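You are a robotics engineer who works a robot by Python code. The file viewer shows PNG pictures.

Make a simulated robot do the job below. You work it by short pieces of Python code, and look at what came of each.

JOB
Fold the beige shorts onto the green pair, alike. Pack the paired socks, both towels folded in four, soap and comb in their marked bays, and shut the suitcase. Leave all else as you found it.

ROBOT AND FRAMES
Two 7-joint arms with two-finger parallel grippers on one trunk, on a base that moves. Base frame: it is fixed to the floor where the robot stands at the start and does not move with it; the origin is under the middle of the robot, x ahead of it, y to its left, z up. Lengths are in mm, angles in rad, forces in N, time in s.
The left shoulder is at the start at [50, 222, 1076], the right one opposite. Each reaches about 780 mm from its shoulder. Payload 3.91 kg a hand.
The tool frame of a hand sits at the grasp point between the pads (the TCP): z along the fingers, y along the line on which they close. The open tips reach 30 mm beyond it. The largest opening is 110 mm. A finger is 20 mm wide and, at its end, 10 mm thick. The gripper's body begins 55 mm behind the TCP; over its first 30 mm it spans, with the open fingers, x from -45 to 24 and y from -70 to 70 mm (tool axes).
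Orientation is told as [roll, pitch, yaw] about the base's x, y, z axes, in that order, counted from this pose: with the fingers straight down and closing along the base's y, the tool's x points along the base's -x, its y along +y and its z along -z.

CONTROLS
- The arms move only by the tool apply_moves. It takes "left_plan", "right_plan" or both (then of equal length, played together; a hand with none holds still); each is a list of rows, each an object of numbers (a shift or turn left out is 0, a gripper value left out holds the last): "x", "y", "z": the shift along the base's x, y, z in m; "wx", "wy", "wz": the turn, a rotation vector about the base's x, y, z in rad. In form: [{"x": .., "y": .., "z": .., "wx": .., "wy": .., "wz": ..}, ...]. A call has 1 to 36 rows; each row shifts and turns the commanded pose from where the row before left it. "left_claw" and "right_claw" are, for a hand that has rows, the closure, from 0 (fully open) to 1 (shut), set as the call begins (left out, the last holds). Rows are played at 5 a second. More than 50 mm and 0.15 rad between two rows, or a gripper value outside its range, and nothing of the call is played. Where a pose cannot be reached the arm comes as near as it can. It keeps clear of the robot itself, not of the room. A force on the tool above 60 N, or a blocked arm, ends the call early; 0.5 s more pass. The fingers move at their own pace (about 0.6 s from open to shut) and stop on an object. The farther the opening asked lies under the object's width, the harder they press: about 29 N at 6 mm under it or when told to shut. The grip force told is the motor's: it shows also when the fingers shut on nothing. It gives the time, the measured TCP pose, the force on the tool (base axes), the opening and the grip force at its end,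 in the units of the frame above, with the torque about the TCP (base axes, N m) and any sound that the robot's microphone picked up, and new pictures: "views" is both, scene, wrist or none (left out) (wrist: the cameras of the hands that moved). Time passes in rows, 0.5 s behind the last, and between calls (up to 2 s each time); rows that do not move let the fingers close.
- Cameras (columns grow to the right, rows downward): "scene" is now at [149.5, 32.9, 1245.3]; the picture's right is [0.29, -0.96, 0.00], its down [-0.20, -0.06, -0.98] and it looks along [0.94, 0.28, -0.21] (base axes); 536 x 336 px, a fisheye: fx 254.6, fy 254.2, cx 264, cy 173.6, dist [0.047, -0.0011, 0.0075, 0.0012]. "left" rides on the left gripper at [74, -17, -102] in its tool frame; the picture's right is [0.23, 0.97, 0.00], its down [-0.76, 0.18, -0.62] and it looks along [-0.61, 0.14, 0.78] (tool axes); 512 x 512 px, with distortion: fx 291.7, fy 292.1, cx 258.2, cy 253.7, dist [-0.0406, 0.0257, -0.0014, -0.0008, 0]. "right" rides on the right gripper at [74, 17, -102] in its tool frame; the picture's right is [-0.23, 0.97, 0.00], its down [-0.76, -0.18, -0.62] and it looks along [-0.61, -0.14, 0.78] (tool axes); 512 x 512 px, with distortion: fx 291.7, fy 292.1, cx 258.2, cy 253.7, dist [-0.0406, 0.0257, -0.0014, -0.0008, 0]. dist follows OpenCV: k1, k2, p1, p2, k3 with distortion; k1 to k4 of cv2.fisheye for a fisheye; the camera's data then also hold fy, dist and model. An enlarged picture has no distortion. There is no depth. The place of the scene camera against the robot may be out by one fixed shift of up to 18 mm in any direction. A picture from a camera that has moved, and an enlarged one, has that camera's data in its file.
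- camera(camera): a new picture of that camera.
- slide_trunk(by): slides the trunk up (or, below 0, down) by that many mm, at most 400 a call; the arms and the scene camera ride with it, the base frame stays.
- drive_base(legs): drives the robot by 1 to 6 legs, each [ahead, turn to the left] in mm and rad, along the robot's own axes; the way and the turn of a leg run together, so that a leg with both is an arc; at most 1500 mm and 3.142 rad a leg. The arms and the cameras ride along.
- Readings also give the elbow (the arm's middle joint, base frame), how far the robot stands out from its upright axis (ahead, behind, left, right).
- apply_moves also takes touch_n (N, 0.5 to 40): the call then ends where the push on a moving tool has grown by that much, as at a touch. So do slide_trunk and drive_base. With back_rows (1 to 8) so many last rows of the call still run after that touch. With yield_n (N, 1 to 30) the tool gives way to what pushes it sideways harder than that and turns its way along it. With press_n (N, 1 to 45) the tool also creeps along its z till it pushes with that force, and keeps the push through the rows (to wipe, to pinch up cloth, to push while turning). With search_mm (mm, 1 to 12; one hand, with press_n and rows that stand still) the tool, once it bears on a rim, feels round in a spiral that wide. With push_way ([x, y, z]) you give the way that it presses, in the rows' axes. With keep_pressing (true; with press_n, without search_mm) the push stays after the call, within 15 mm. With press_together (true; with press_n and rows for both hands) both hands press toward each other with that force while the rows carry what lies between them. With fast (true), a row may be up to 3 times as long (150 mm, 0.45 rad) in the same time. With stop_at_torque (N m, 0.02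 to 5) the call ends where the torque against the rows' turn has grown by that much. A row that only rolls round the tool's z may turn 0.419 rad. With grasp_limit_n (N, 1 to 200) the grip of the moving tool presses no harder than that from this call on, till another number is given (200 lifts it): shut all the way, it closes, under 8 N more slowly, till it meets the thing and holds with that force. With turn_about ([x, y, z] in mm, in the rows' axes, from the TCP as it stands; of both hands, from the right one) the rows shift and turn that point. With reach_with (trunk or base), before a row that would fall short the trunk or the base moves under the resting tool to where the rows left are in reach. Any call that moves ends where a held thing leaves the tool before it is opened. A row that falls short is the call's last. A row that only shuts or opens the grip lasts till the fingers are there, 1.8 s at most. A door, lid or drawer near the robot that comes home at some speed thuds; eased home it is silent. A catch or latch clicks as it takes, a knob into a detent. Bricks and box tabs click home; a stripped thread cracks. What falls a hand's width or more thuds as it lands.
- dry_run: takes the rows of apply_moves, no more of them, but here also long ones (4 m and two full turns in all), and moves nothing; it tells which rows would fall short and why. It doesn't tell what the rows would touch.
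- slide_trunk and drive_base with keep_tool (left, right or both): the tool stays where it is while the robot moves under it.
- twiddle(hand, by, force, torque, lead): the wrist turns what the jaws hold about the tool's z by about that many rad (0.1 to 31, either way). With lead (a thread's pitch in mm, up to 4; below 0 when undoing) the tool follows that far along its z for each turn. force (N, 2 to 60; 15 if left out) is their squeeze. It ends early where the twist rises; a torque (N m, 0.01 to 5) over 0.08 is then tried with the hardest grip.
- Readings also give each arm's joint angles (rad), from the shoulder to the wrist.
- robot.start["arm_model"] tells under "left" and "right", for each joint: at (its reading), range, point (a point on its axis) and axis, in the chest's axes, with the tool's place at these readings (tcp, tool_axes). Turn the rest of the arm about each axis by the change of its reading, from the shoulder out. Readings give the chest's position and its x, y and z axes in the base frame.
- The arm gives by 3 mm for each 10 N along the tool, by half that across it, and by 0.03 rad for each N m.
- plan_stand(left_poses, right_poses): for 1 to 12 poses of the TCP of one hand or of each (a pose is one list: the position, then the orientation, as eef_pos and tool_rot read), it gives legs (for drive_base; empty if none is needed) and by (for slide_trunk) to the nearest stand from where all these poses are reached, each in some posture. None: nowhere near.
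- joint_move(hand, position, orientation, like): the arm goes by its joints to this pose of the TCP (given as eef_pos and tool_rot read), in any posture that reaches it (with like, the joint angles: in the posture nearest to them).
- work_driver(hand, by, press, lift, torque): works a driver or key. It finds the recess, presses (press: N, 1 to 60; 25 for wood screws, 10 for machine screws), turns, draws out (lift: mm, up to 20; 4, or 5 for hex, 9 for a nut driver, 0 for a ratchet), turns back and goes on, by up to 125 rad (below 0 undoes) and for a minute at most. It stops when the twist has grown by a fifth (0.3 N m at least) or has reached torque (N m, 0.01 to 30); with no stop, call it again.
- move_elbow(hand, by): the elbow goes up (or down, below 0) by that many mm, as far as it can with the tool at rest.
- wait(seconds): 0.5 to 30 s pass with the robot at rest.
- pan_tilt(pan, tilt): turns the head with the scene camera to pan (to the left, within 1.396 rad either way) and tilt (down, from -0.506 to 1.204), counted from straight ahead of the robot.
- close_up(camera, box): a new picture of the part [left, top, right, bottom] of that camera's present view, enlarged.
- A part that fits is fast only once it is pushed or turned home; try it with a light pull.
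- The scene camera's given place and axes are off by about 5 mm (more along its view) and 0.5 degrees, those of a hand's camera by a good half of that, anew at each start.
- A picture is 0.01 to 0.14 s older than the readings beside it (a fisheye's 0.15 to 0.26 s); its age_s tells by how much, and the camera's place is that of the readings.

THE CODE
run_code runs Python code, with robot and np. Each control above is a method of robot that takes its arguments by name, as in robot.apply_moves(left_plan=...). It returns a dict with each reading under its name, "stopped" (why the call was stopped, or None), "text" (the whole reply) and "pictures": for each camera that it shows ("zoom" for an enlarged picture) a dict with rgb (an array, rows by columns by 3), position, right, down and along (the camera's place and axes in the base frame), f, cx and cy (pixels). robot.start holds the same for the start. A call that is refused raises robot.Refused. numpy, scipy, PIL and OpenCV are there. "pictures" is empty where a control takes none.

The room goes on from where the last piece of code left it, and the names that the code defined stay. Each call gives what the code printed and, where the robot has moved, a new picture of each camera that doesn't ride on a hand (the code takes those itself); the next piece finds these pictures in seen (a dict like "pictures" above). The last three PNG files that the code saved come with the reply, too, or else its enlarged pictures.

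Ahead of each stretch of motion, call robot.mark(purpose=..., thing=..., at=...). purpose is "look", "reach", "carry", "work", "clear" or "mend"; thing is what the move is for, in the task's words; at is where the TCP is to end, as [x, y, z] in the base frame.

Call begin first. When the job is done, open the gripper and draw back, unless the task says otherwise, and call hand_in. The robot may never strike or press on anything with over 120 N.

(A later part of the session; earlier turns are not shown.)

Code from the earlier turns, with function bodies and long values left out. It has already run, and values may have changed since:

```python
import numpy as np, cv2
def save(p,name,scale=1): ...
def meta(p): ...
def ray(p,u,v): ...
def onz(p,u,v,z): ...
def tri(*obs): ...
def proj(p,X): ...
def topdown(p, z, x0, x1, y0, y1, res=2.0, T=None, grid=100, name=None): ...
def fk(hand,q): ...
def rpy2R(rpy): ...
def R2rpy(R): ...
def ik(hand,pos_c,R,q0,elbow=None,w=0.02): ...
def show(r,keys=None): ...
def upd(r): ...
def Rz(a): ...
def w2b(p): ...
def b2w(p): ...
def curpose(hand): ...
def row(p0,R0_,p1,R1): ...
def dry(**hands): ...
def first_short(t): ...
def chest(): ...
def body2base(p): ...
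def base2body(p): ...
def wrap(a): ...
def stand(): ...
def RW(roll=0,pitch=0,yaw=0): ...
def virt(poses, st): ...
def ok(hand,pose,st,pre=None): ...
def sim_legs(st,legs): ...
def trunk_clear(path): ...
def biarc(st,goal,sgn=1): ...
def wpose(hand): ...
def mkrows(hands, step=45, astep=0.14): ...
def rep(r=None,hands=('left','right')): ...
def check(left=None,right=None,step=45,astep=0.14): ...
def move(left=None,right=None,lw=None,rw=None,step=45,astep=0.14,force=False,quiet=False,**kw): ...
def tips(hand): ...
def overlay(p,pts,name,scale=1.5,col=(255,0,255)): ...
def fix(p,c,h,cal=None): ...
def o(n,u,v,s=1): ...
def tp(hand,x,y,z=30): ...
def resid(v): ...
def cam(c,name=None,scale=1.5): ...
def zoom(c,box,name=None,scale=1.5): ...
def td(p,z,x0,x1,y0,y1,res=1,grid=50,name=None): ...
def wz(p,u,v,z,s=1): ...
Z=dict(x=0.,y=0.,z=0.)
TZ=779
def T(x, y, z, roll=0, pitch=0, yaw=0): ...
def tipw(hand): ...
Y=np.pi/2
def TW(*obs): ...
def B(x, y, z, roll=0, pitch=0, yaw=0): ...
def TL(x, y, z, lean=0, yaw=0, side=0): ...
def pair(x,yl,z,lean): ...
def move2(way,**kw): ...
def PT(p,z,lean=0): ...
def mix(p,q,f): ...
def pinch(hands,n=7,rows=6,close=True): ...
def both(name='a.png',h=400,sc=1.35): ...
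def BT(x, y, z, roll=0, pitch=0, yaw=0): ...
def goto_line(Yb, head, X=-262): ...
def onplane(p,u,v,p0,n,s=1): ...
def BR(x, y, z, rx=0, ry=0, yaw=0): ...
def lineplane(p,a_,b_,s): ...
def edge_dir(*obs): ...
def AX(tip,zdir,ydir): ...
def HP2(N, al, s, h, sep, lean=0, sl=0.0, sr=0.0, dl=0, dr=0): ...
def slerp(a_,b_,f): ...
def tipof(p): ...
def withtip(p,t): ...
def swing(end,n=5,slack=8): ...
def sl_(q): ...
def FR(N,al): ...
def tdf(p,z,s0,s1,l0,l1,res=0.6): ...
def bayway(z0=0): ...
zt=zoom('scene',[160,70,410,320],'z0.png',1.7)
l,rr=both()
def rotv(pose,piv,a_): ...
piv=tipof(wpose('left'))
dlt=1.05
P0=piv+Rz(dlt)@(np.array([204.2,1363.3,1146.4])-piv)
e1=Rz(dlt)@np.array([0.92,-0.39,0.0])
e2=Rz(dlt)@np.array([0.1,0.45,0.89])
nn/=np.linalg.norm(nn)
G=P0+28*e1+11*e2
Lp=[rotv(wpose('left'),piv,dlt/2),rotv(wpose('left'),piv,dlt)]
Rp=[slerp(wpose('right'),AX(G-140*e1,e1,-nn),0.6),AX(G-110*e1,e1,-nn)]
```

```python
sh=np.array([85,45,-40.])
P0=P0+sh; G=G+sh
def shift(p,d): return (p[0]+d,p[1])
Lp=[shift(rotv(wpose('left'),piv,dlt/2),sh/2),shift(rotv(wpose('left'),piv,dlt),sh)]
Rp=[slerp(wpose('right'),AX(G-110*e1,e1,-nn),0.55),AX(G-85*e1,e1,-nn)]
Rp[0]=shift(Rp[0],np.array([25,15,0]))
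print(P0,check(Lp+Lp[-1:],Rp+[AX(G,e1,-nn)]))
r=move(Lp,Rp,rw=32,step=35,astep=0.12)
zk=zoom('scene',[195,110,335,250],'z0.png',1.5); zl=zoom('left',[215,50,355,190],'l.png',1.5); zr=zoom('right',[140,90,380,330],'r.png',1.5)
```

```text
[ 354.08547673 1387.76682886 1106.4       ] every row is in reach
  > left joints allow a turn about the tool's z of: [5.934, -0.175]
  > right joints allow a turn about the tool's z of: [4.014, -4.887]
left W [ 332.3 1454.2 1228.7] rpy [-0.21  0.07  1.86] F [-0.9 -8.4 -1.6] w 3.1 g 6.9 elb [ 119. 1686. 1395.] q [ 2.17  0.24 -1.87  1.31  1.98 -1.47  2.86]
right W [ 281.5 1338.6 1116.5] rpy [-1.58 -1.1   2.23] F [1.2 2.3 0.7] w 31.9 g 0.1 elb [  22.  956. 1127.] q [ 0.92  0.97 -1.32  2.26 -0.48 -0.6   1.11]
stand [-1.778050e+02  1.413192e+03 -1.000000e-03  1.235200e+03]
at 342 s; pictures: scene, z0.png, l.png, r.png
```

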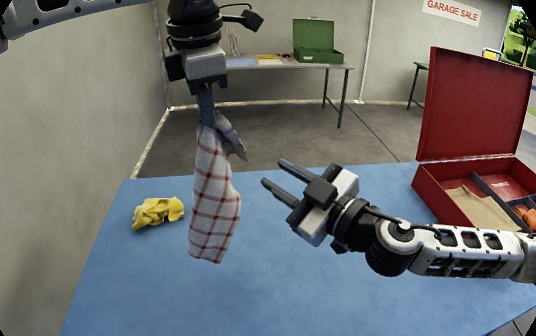

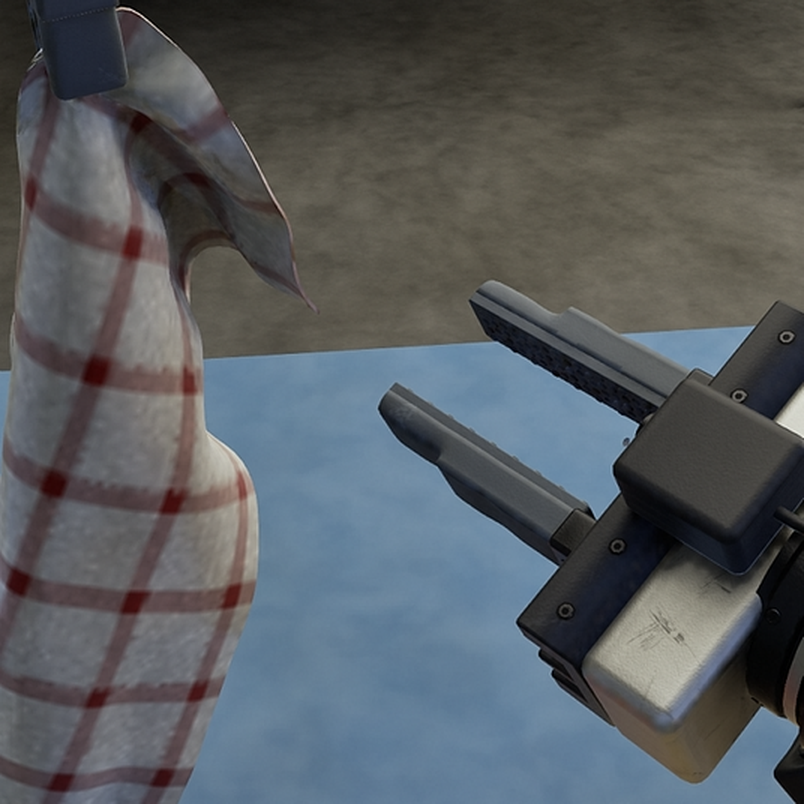

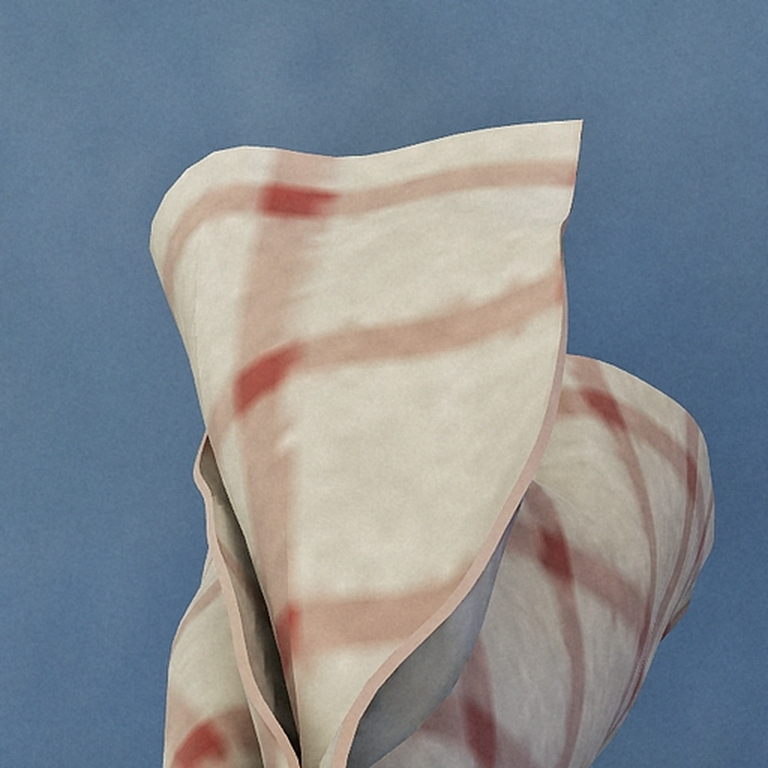

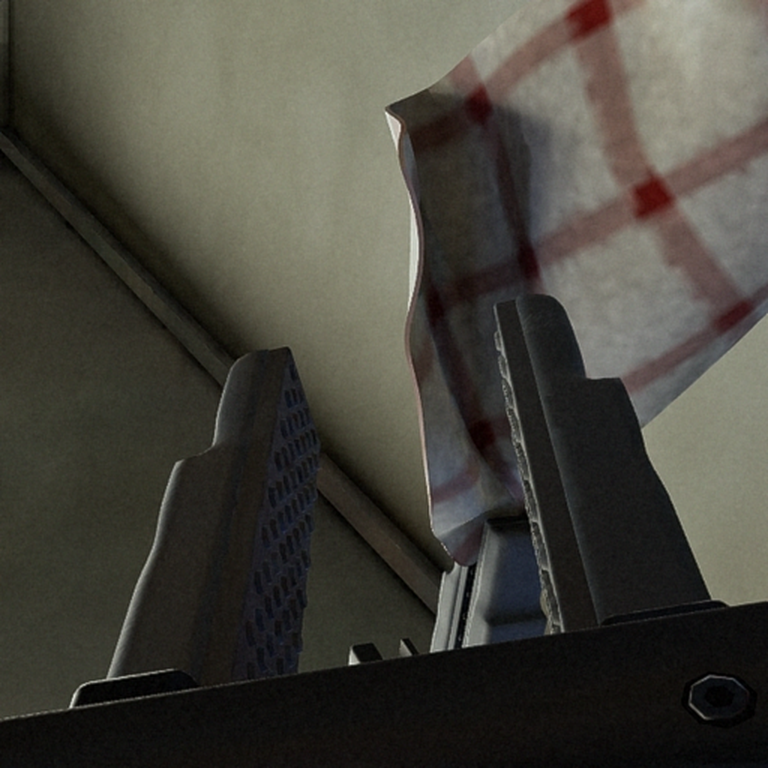

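```python
Pn,err=TW((zk,318,311,1.5),(zl,582,121,1.5),(zr,386,109,1.5)); print(Pn,err,P0)
if np.linalg.norm(Pn-P0)<12:
    G=Pn+27*e1+11*e2
    r=move(None,[AX(G-45*e1,e1,-nn),AX(G,e1,-nn)],step=22,quiet=True)
    zr0=zoom('right',[140,90,380,330],'r0.png',1.2)
    r=upd(robot.apply_moves(right_plan=[Z]*3,right_claw=1,grasp_limit_n=200)); rep(r,['right'])
    zr=zoom('right',[140,90,380,330],'r.png',1.2); zk=zoom('scene',[195,110,335,250],'z0.png',1.2)
```

```text
[ 358.2 1389.1 1096.6] [4.2, 5.2, 3.8] [ 354.08547673 1387.76682886 1106.4       ]
  > right joints allow a turn about the tool's z of: [3.84, -5.061]
right W [ 351.8 1390.7 1106.4] rpy [-1.57 -1.1   2.22] F [1.1 1.5 0.4] w 1.9 g 29.0 elb [  79. 1014. 1114.] q [ 1.02  0.7  -1.36  1.94 -0.44 -0.55  1.09]
stand [-1.77687e+02  1.41327e+03 -1.00000e-03  1.23540e+03]
at 347 s; pictures: scene, r0.png, r.png, z0.png
```

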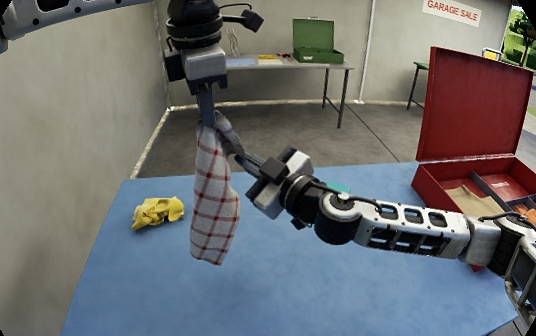

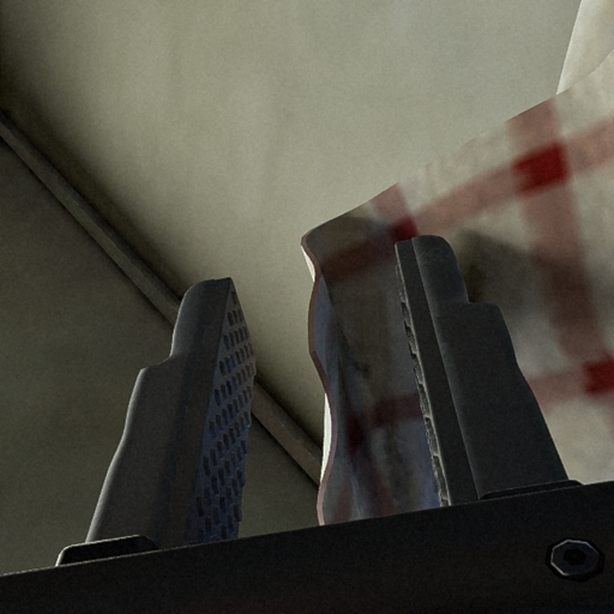

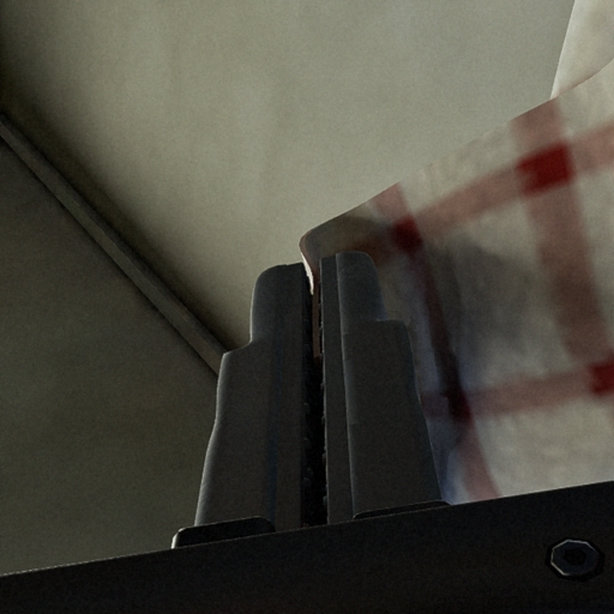

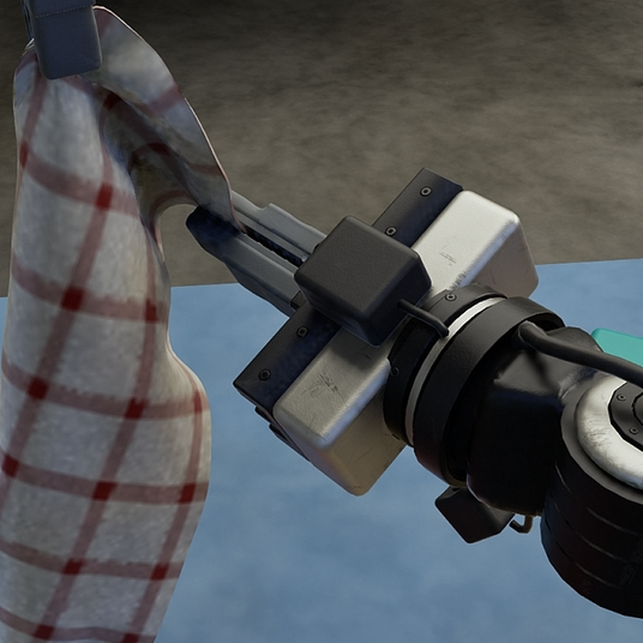

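```python
L0=wpose('left'); R0_=wpose('right'); Rend=TL(270,1310,470,0.15,Y+0.3,0.15); Lend=T(230,1560,240,0,-0.8,-Y)
Lp=[shift(L0,np.array([0,10,40])),shift(rotv(L0,tipof(L0),-1.0),np.array([-20,130,30])),shift(rotv(L0,tipof(L0),-2.2),np.array([-60,170,-70])),Lend]
Rp=[R0_,slerp(R0_,Rend,0.25),slerp(R0_,Rend,0.65),Rend]
print(check(Lp,Rp))
r=move(Lp,Rp,lw=32,step=[15,35,40,40],astep=0.14)
zt=zoom('scene',[190,70,400,280],'z0.png',1.7); l,rr=both()
```

```text
every row is in reach
  > left joints allow a turn about the tool's z of: [1.92, -4.538]
  > right joints allow a turn about the tool's z of: [4.189, -2.269]
left W [ 228.6 1582.3 1040.4] rpy [-0.01 -0.8  -1.56] F [ 2.   4.5 -0.3] w 32.2 g 0.2 elb [   6. 1900. 1205.] q [ 1.33  1.16 -1.49  1.91  2.11 -0.98 -1.05]
right W [ 265.1 1305.3 1278.2] rpy [-0.19 -0.1   1.87] F [0.4 5.1 3.9] w 1.9 g 29.0 elb [  46. 1061. 1440.] q [ 2.47  0.51 -2.06  1.59  2.3  -1.39 -0.96]
stand [-1.776670e+02  1.413368e+03 -1.000000e-03  1.235800e+03]
at 355 s; pictures: scene, z0.png, a.png
```

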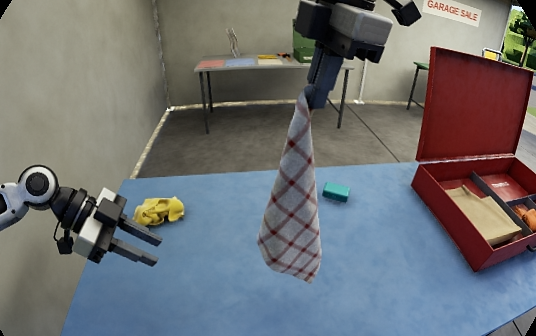

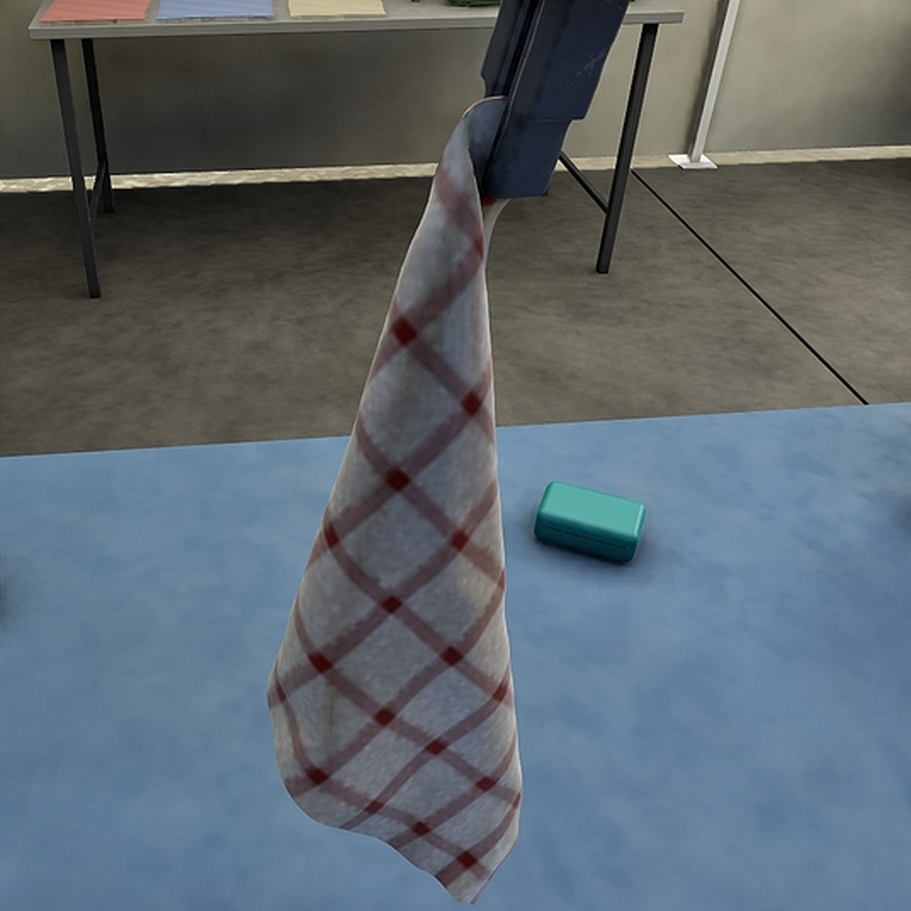

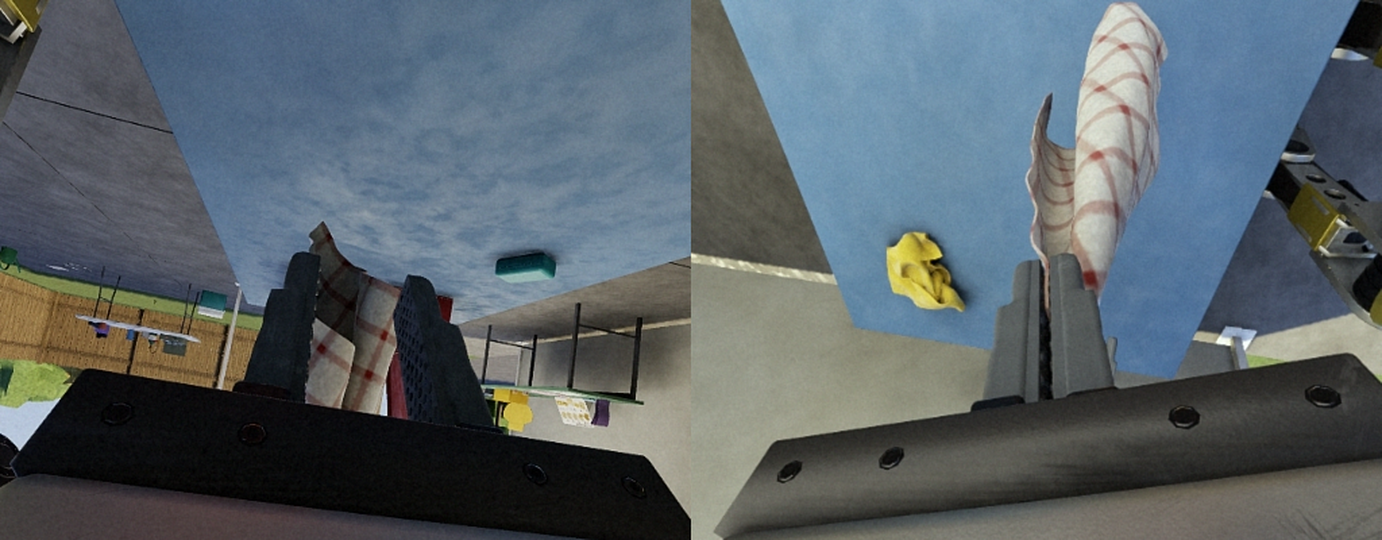

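```python
zl=zoom('left',[190,150,350,310],'l.png',1.6); zr=zoom('right',[200,0,400,220],'r.png',1.5)
print(wz(zl,400,400,1000,1.6))
```

```text
[ 250.4 1437.5 1000. ]
at 358 s; pictures: l.png, r.png
```

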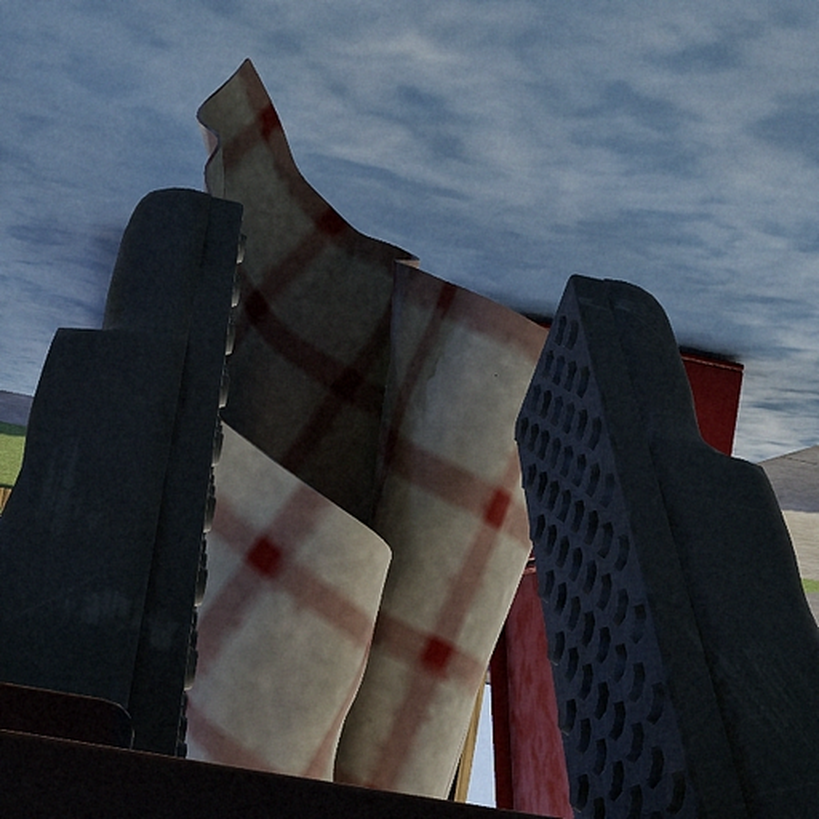

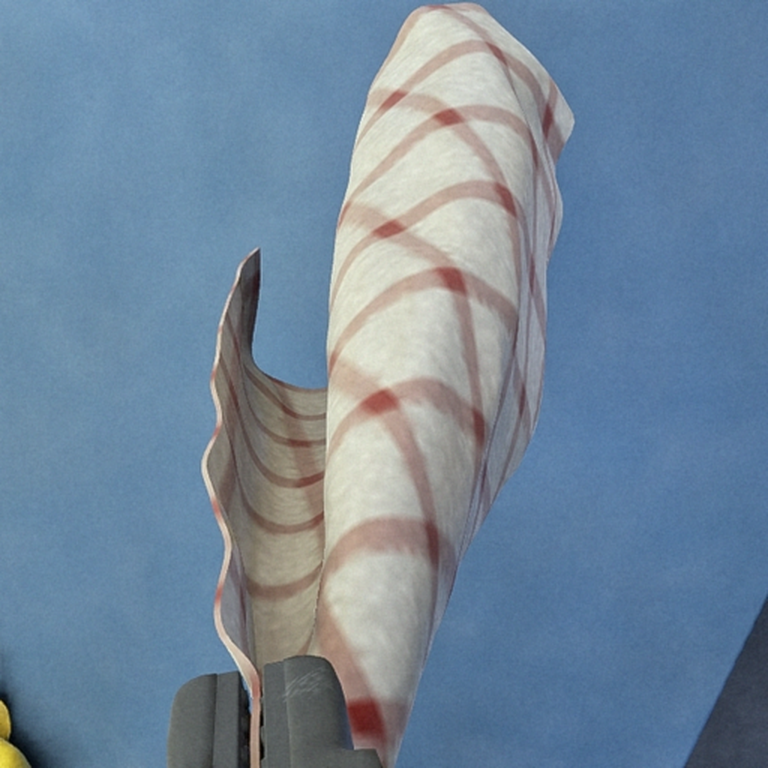

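```python
R0_=wpose('right'); piv=tipof(R0_)
Rend=TL(270,1310,475,0.1,1.87-2.8,0.25)
Rp=[slerp(R0_,TL(270,1310,472,0.12,1.87-1.4,0.2),1.0),Rend]
print(check(None,Rp))
r=move(None,Rp,astep=0.13)
zt=zoom('scene',[190,80,410,300],'z0.png',1.7); l,rr=both()
```

```text
every row is in reach
  > right joints allow a turn about the tool's z of: [1.571, -5.061]
right W [ 266.3 1303.  1283.6] rpy [ 0.23  0.15 -0.92] F [ 2.1 -1.1 -3.5] w 1.9 g 28.8 elb [  47. 1051. 1433.] q [ 2.45  0.55 -2.06  1.56  2.39 -1.38  1.78]
stand [-1.77785e+02  1.41329e+03 -1.00000e-03  1.23600e+03]
at 366 s; pictures: scene, z0.png, a.png
```

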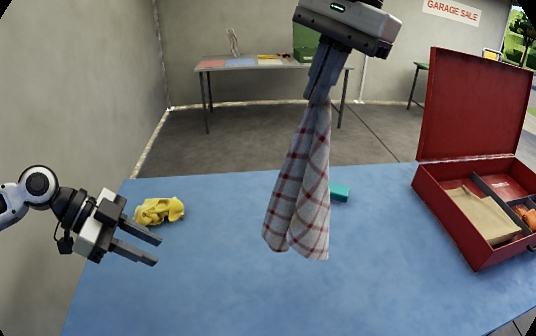

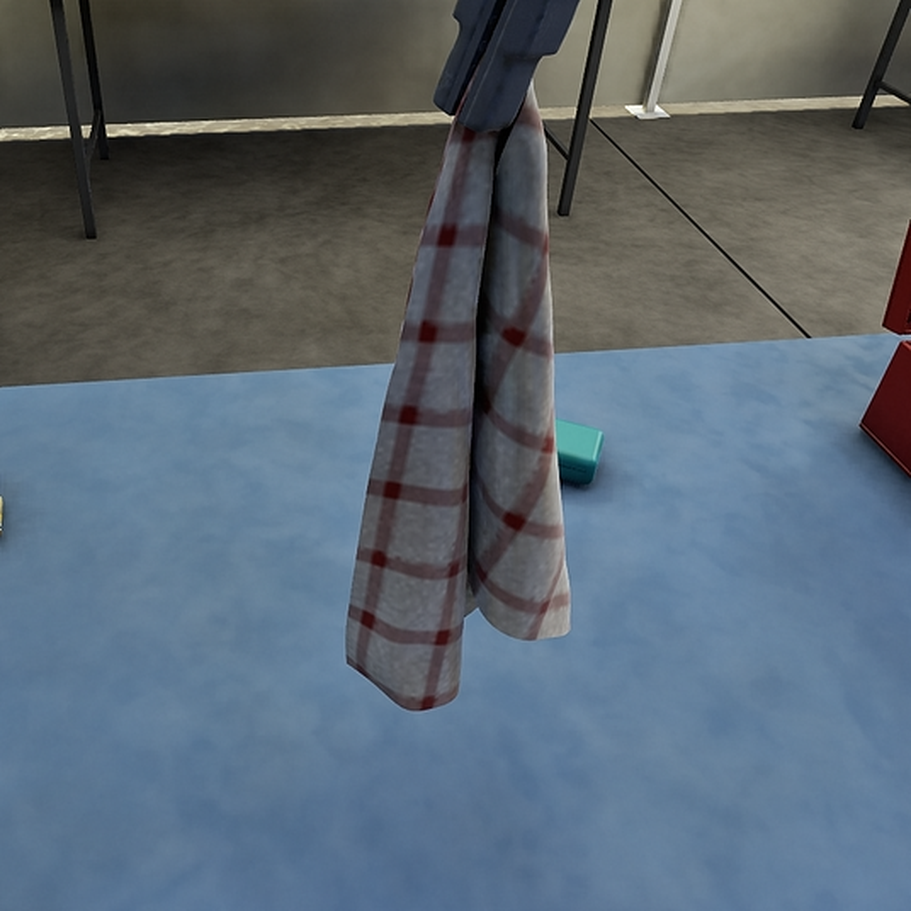

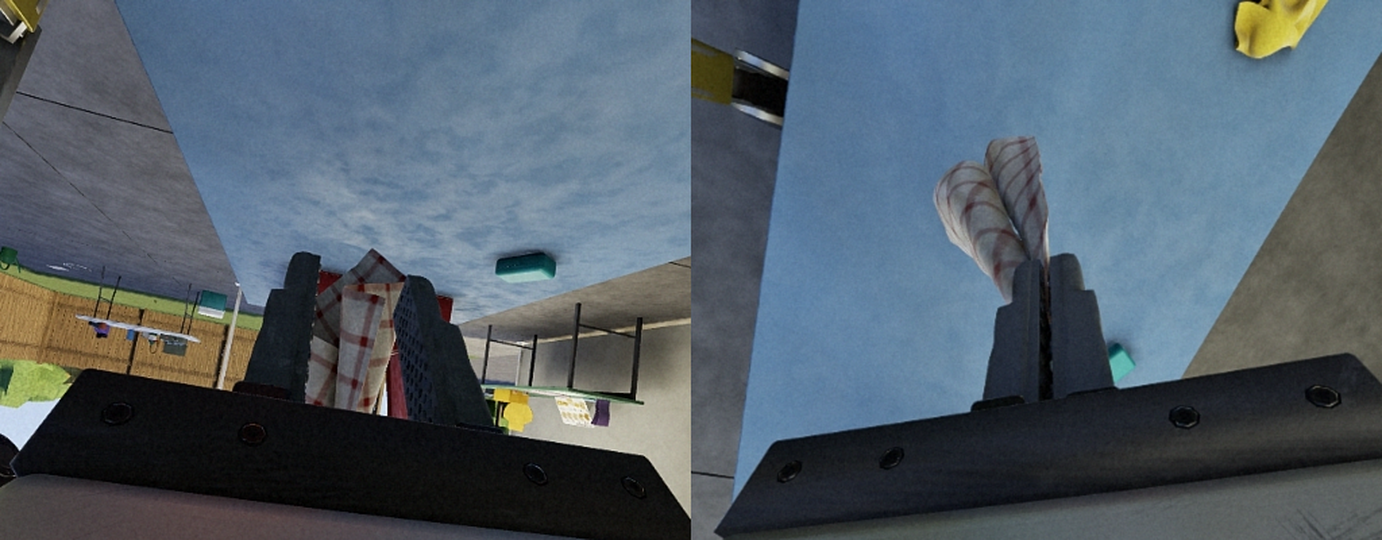

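```python
rep()
sc=cam('scene','s.png',2)
zt=zoom('scene',[170,90,370,290],'z.png',1.7)
l,rr=both('a.png',512)
print(zt['rgb'].shape)
```

```text
left W [ 228.5 1582.1 1040.4] rpy [-0.01 -0.8  -1.56] F [ 2.2  6.4 -0.9] w 32.2 g 0.1 elb [   6. 1900. 1205.] q [ 1.33  1.16 -1.49  1.91  2.11 -0.98 -1.05]
right W [ 266.3 1303.  1283.6] rpy [ 0.23  0.15 -0.92] F [ 2.1 -1.1 -3.5] w 1.9 g 28.8 elb [  47. 1051. 1433.] q [ 2.45  0.55 -2.06  1.56  2.39 -1.38  1.78]
stand [-1.77785e+02  1.41329e+03 -1.00000e-03  1.23600e+03]
(536, 536, 3)
at 368 s; pictures: s.png, z.png, a.png
```

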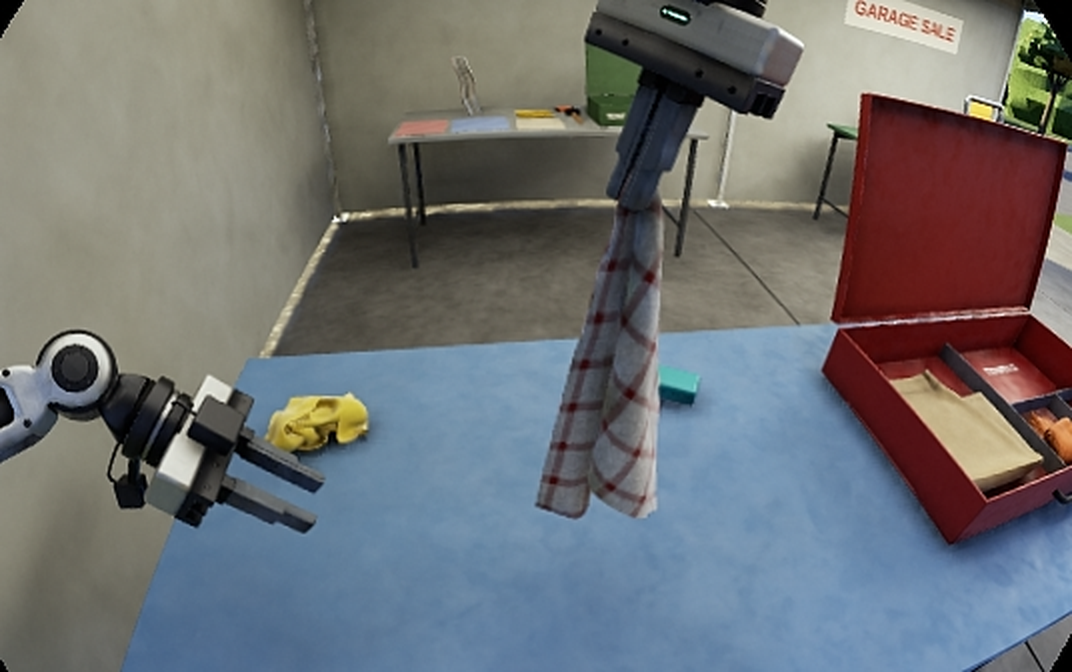

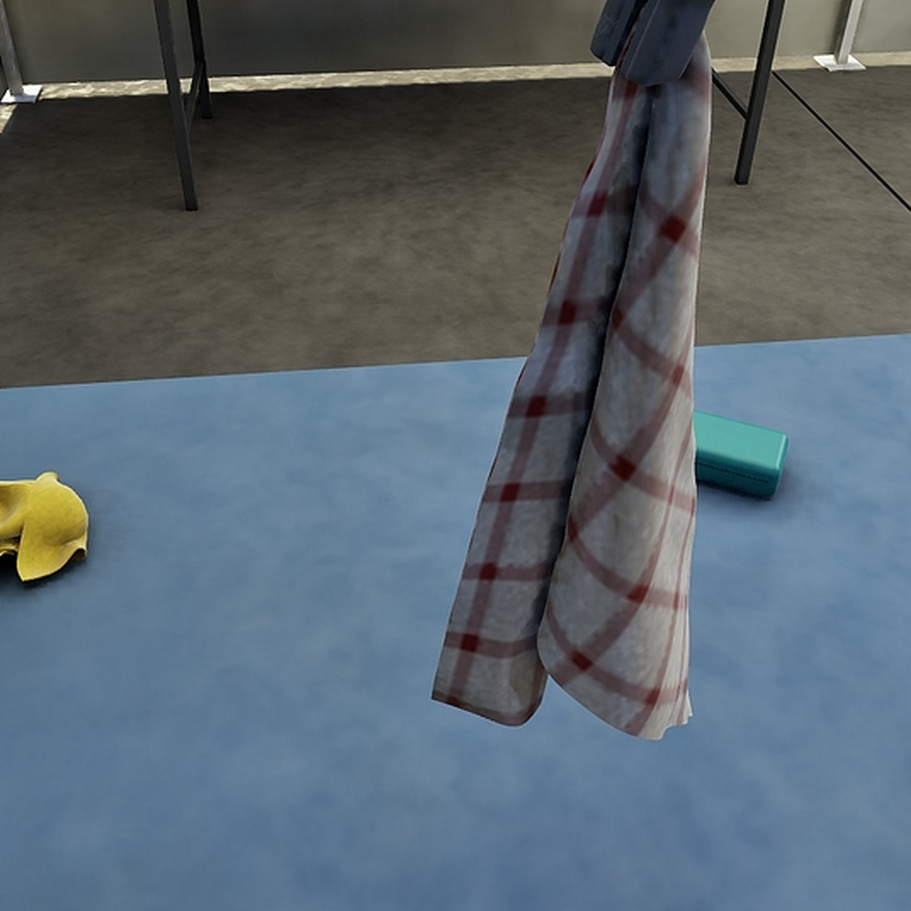

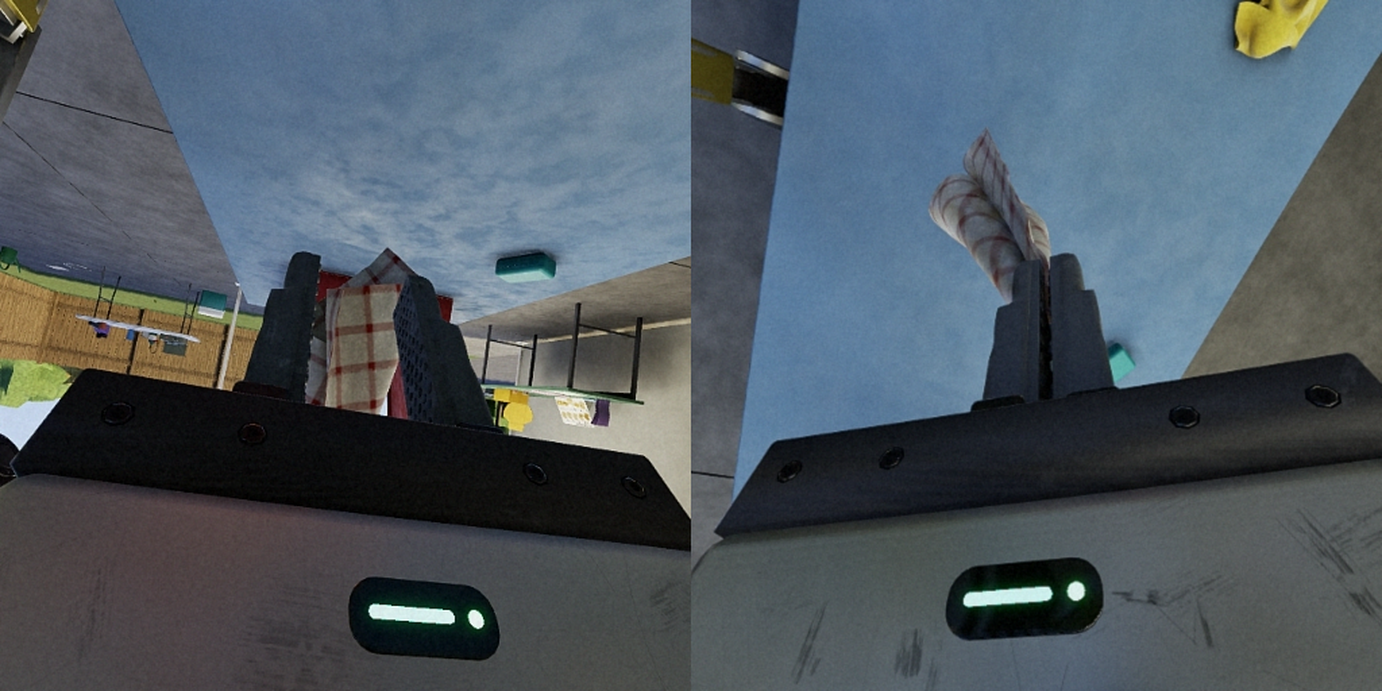

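```python
zl=zoom('left',[205,165,355,315],'zl.png',1.7)
zr=zoom('right',[155,75,305,225],'zr.png',1.7)
zs=zoom('scene',[250,200,340,290],'z.png',1.7)
print(zl['rgb'].shape,zr['rgb'].shape,zs['rgb'].shape)
```

```text
(512, 512, 3) (512, 512, 3) (536, 536, 3)
at 372 s; pictures: zl.png, zr.png, z.png
```

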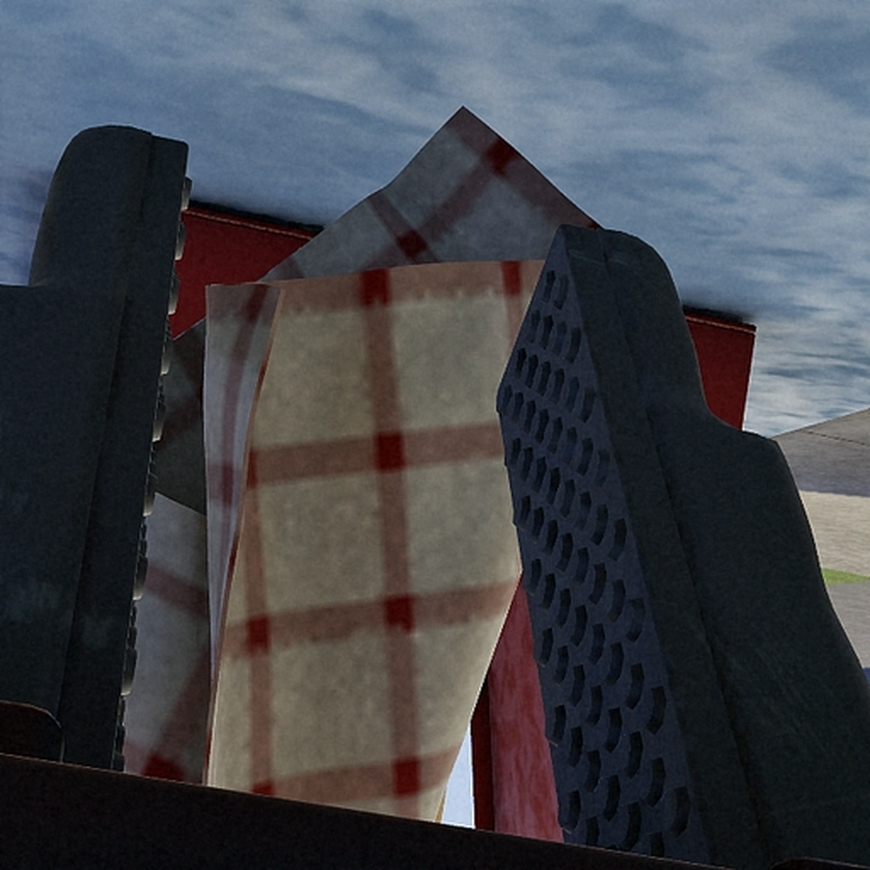

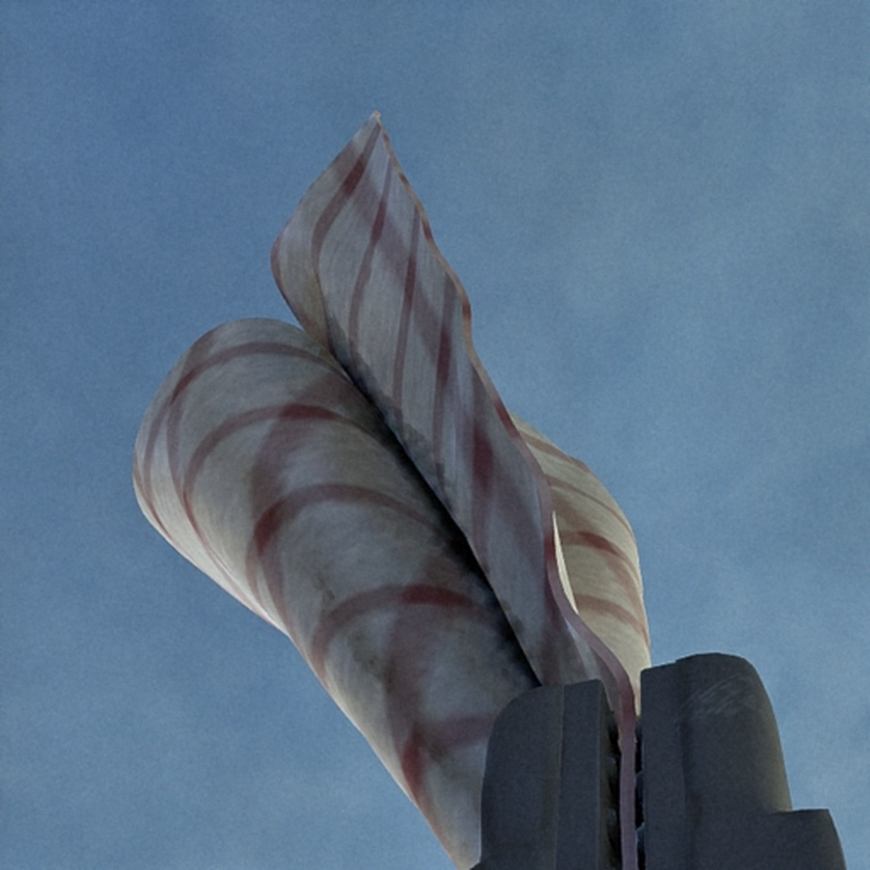

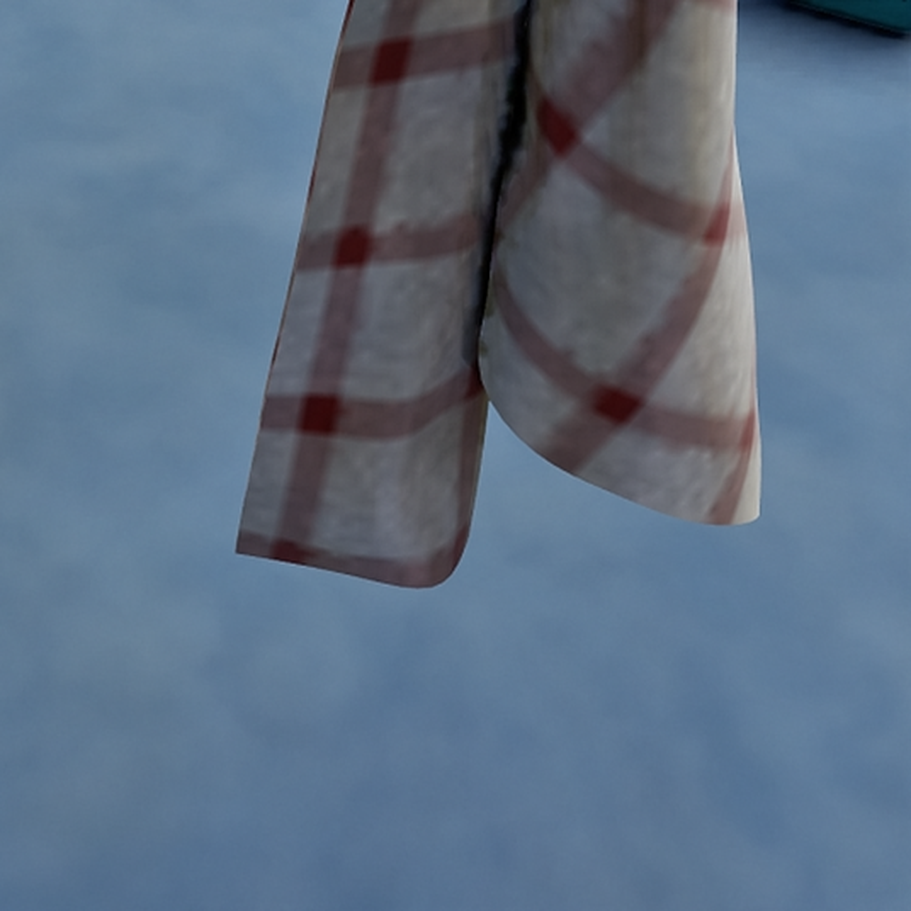

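```python
D,e=TW((zl,280,283,1.7),(zr,377,113,1.7),(zs,236,552,1.7)); print(D,e,D[2]-TZ)
print(TW((zl,280,283,1.7),(zr,377,113,1.7)))
print('first crossing at bottom',TW((zl,257,295,1.7),(zs,288,550,1.7)))
print('second crossing',TW((zl,226,478,1.7),(zs,320,412,1.7)))
print('edge at 2nd stripe',TW((zl,250,465,1.7),(zs,262,410,1.7)))
print('edge at 3nd stripe',TW((zl,222,640,1.7),(zs,297,255,1.7)))
print('bend',TW((zl,210,286,1.7),(zr,275,250,1.7),(zs,425,587,1.7)))
print(tipw('right'),tipw('left'))
```

```text
[ 243.1 1360.3  968.9] [1.1, 5.9, 5.4] 189.89999999999998
(array([ 244. , 1364.9,  971. ]), [2.3, 2.3])
first crossing at bottom (array([ 239. , 1345.6,  969.5]), [0.3, 0.3])
second crossing (array([ 240. , 1340.8, 1010.3]), [0.1, 0.1])
edge at 2nd stripe (array([ 243.6, 1351.3, 1007.9]), [0.0, 0.0])
edge at 3nd stripe (array([ 245.8, 1345.6, 1046.5]), [1.4, 1.4])
bend (array([ 231.3, 1325. ,  965.1]), [1.3, 6.1, 5.6])
[ 269.2 1310.5  475.7] [ 228.6 1560.6  240.5]
at 372 s; pictures: none, as the robot has not moved
```

```python
zr2=zoom('right',[155,75,305,225],'zr.png',1.7)
zs2=zoom('scene',[250,200,340,290],'z.png',1.7)
zl2=zoom('left',[205,165,355,315],'zl.png',1.7)
```

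```text
at 372 s; pictures: zr.png, z.png, zl.png
```

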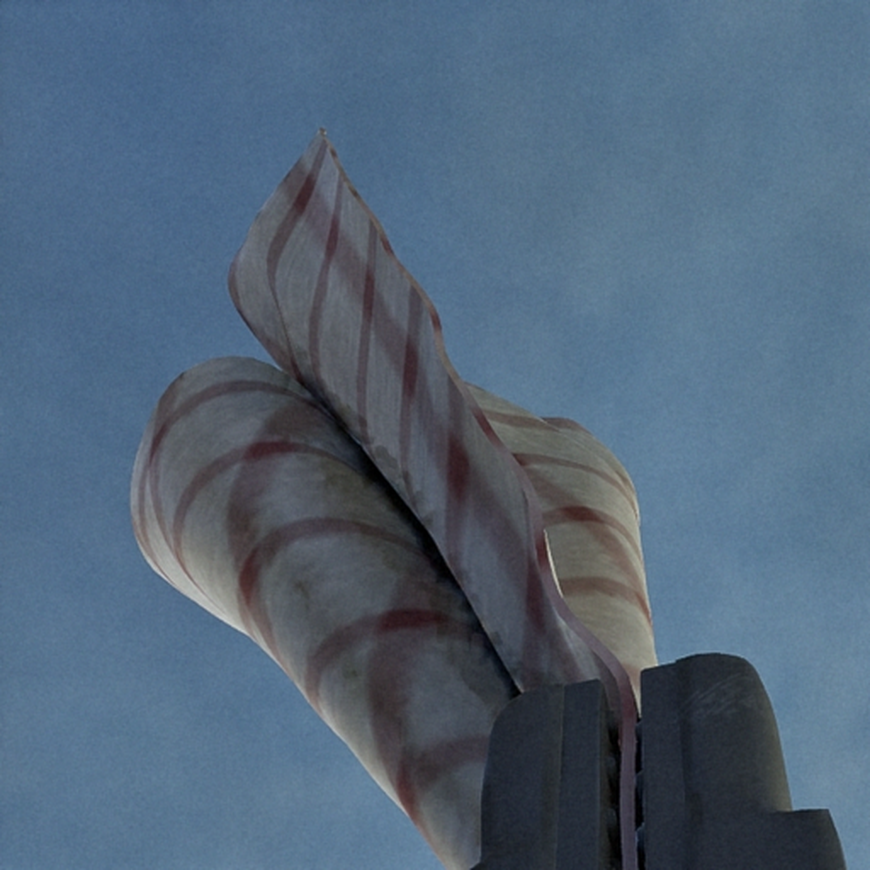

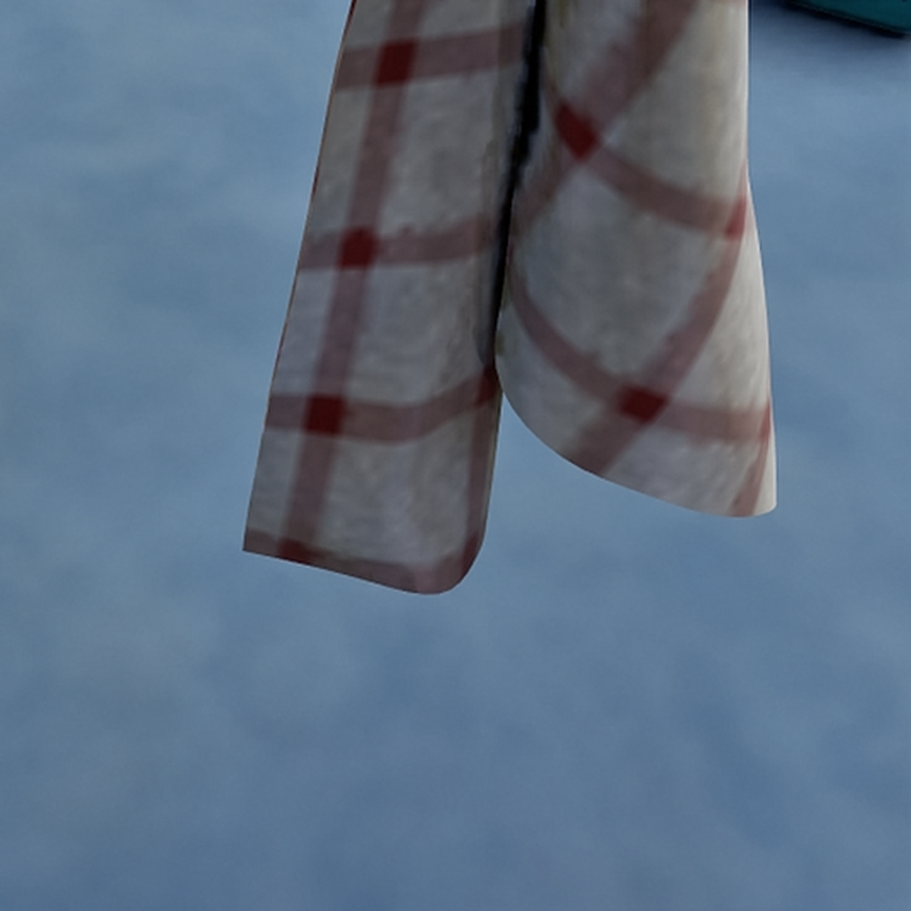

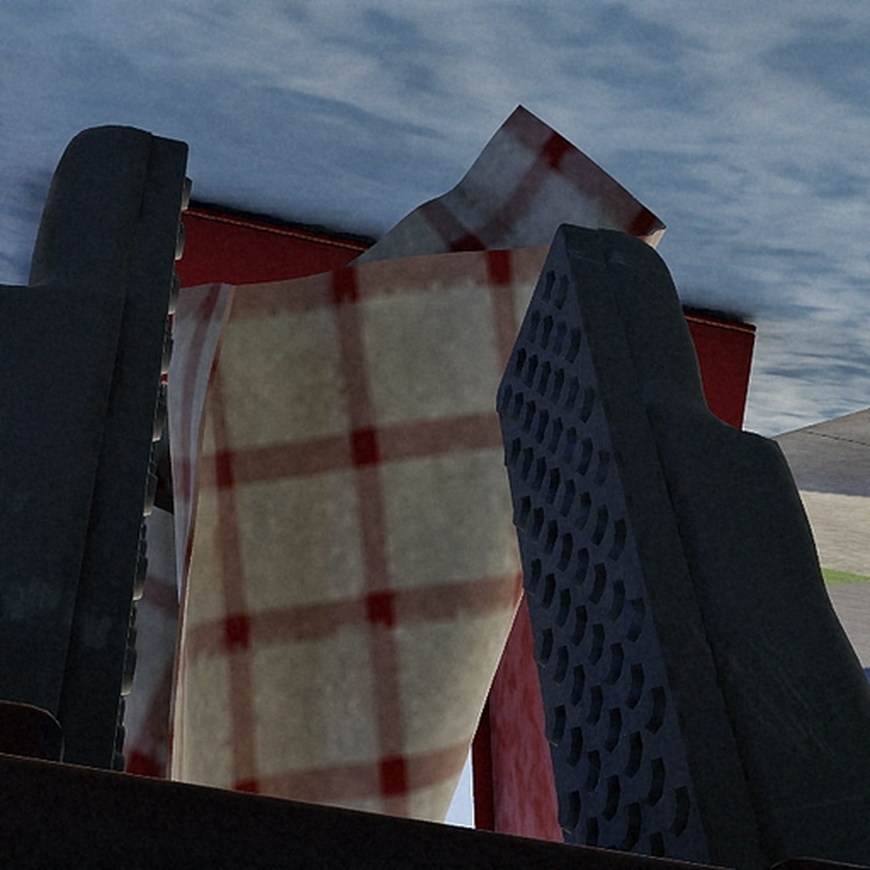

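```python
print(TW((zl2,233,285,1.7),(zr2,322,130,1.7),(zs2,243,549,1.7)))
print(TW((zl2,233,285,1.7),(zr2,322,130,1.7)),TW((zl2,233,285,1.7),(zs2,243,549,1.7)))
print('bend',TW((zr2,232,280,1.7),(zs2,430,593,1.7)))
print('edge dir bottom',edge_dir((zr2,(322,130),(250,240),1.7),(zs2,(243,549),(370,583),1.7),(zl2,(233,285),(180,288),1.7)))
print('edge dir long',edge_dir((zs2,(243,549),(280,350),1.7),(zl2,(233,285),(200,450),1.7)))
print('C',TW((zl2,520,106,1.7),(zl2,520,106,1.7)) if 0 else '')
```

```text
(array([ 235.3, 1356.3,  972.5]), [2.8, 1.4, 2.4])
(array([ 234.5, 1357.2,  971.5]), [1.7, 1.7]) (array([ 234.9, 1355.2,  972.4]), [2.5, 2.5])
bend (array([ 226.5, 1320.4,  969.2]), [0.8, 0.8])
edge dir bottom [-0.29 -0.95 -0.14]
edge dir long [-0.02 -0.08  1.  ]
C
at 372 s; pictures: none, as the robot has not moved
```

```python
print(HP2.__code__.co_filename, bayway.__code__.co_filename)
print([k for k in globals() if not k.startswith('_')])
for k in ['N','al','N2','al2','NB']:
    if k in globals(): print(k,globals()[k])
```

```text
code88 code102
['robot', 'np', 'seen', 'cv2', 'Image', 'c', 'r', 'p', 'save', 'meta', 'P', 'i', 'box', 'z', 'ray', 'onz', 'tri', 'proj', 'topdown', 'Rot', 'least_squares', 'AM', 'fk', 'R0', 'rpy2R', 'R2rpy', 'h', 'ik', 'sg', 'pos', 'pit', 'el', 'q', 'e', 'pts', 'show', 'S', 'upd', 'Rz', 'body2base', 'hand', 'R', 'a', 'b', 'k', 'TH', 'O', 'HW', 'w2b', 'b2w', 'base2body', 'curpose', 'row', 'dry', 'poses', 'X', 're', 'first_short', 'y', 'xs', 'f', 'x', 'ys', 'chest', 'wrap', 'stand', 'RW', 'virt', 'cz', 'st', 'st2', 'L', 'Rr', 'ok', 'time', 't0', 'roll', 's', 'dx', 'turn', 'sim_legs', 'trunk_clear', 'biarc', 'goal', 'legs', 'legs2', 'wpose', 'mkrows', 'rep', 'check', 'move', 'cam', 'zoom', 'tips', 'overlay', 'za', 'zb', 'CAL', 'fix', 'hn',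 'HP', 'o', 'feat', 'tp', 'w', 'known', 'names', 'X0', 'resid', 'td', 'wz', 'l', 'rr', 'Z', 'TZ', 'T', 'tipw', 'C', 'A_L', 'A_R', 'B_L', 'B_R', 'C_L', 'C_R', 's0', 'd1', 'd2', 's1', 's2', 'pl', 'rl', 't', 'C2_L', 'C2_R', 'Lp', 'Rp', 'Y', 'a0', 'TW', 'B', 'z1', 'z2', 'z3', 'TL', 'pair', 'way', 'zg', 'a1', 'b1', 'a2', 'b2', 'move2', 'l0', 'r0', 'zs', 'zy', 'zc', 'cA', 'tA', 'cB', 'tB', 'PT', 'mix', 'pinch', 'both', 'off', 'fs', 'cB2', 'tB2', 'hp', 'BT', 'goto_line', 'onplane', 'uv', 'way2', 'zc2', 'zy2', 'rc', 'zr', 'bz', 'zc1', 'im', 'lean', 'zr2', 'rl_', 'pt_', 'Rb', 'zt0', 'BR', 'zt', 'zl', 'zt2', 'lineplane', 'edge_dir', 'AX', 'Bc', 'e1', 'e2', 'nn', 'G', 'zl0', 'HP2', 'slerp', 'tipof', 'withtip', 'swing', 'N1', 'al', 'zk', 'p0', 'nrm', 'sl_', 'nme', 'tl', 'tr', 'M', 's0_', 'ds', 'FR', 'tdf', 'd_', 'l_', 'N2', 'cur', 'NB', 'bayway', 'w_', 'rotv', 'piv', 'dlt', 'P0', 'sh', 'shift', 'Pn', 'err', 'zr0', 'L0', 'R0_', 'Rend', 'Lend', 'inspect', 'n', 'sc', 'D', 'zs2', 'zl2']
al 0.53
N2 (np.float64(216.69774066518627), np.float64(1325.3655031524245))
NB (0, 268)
at 372 s; pictures: none, as the robot has not moved
```

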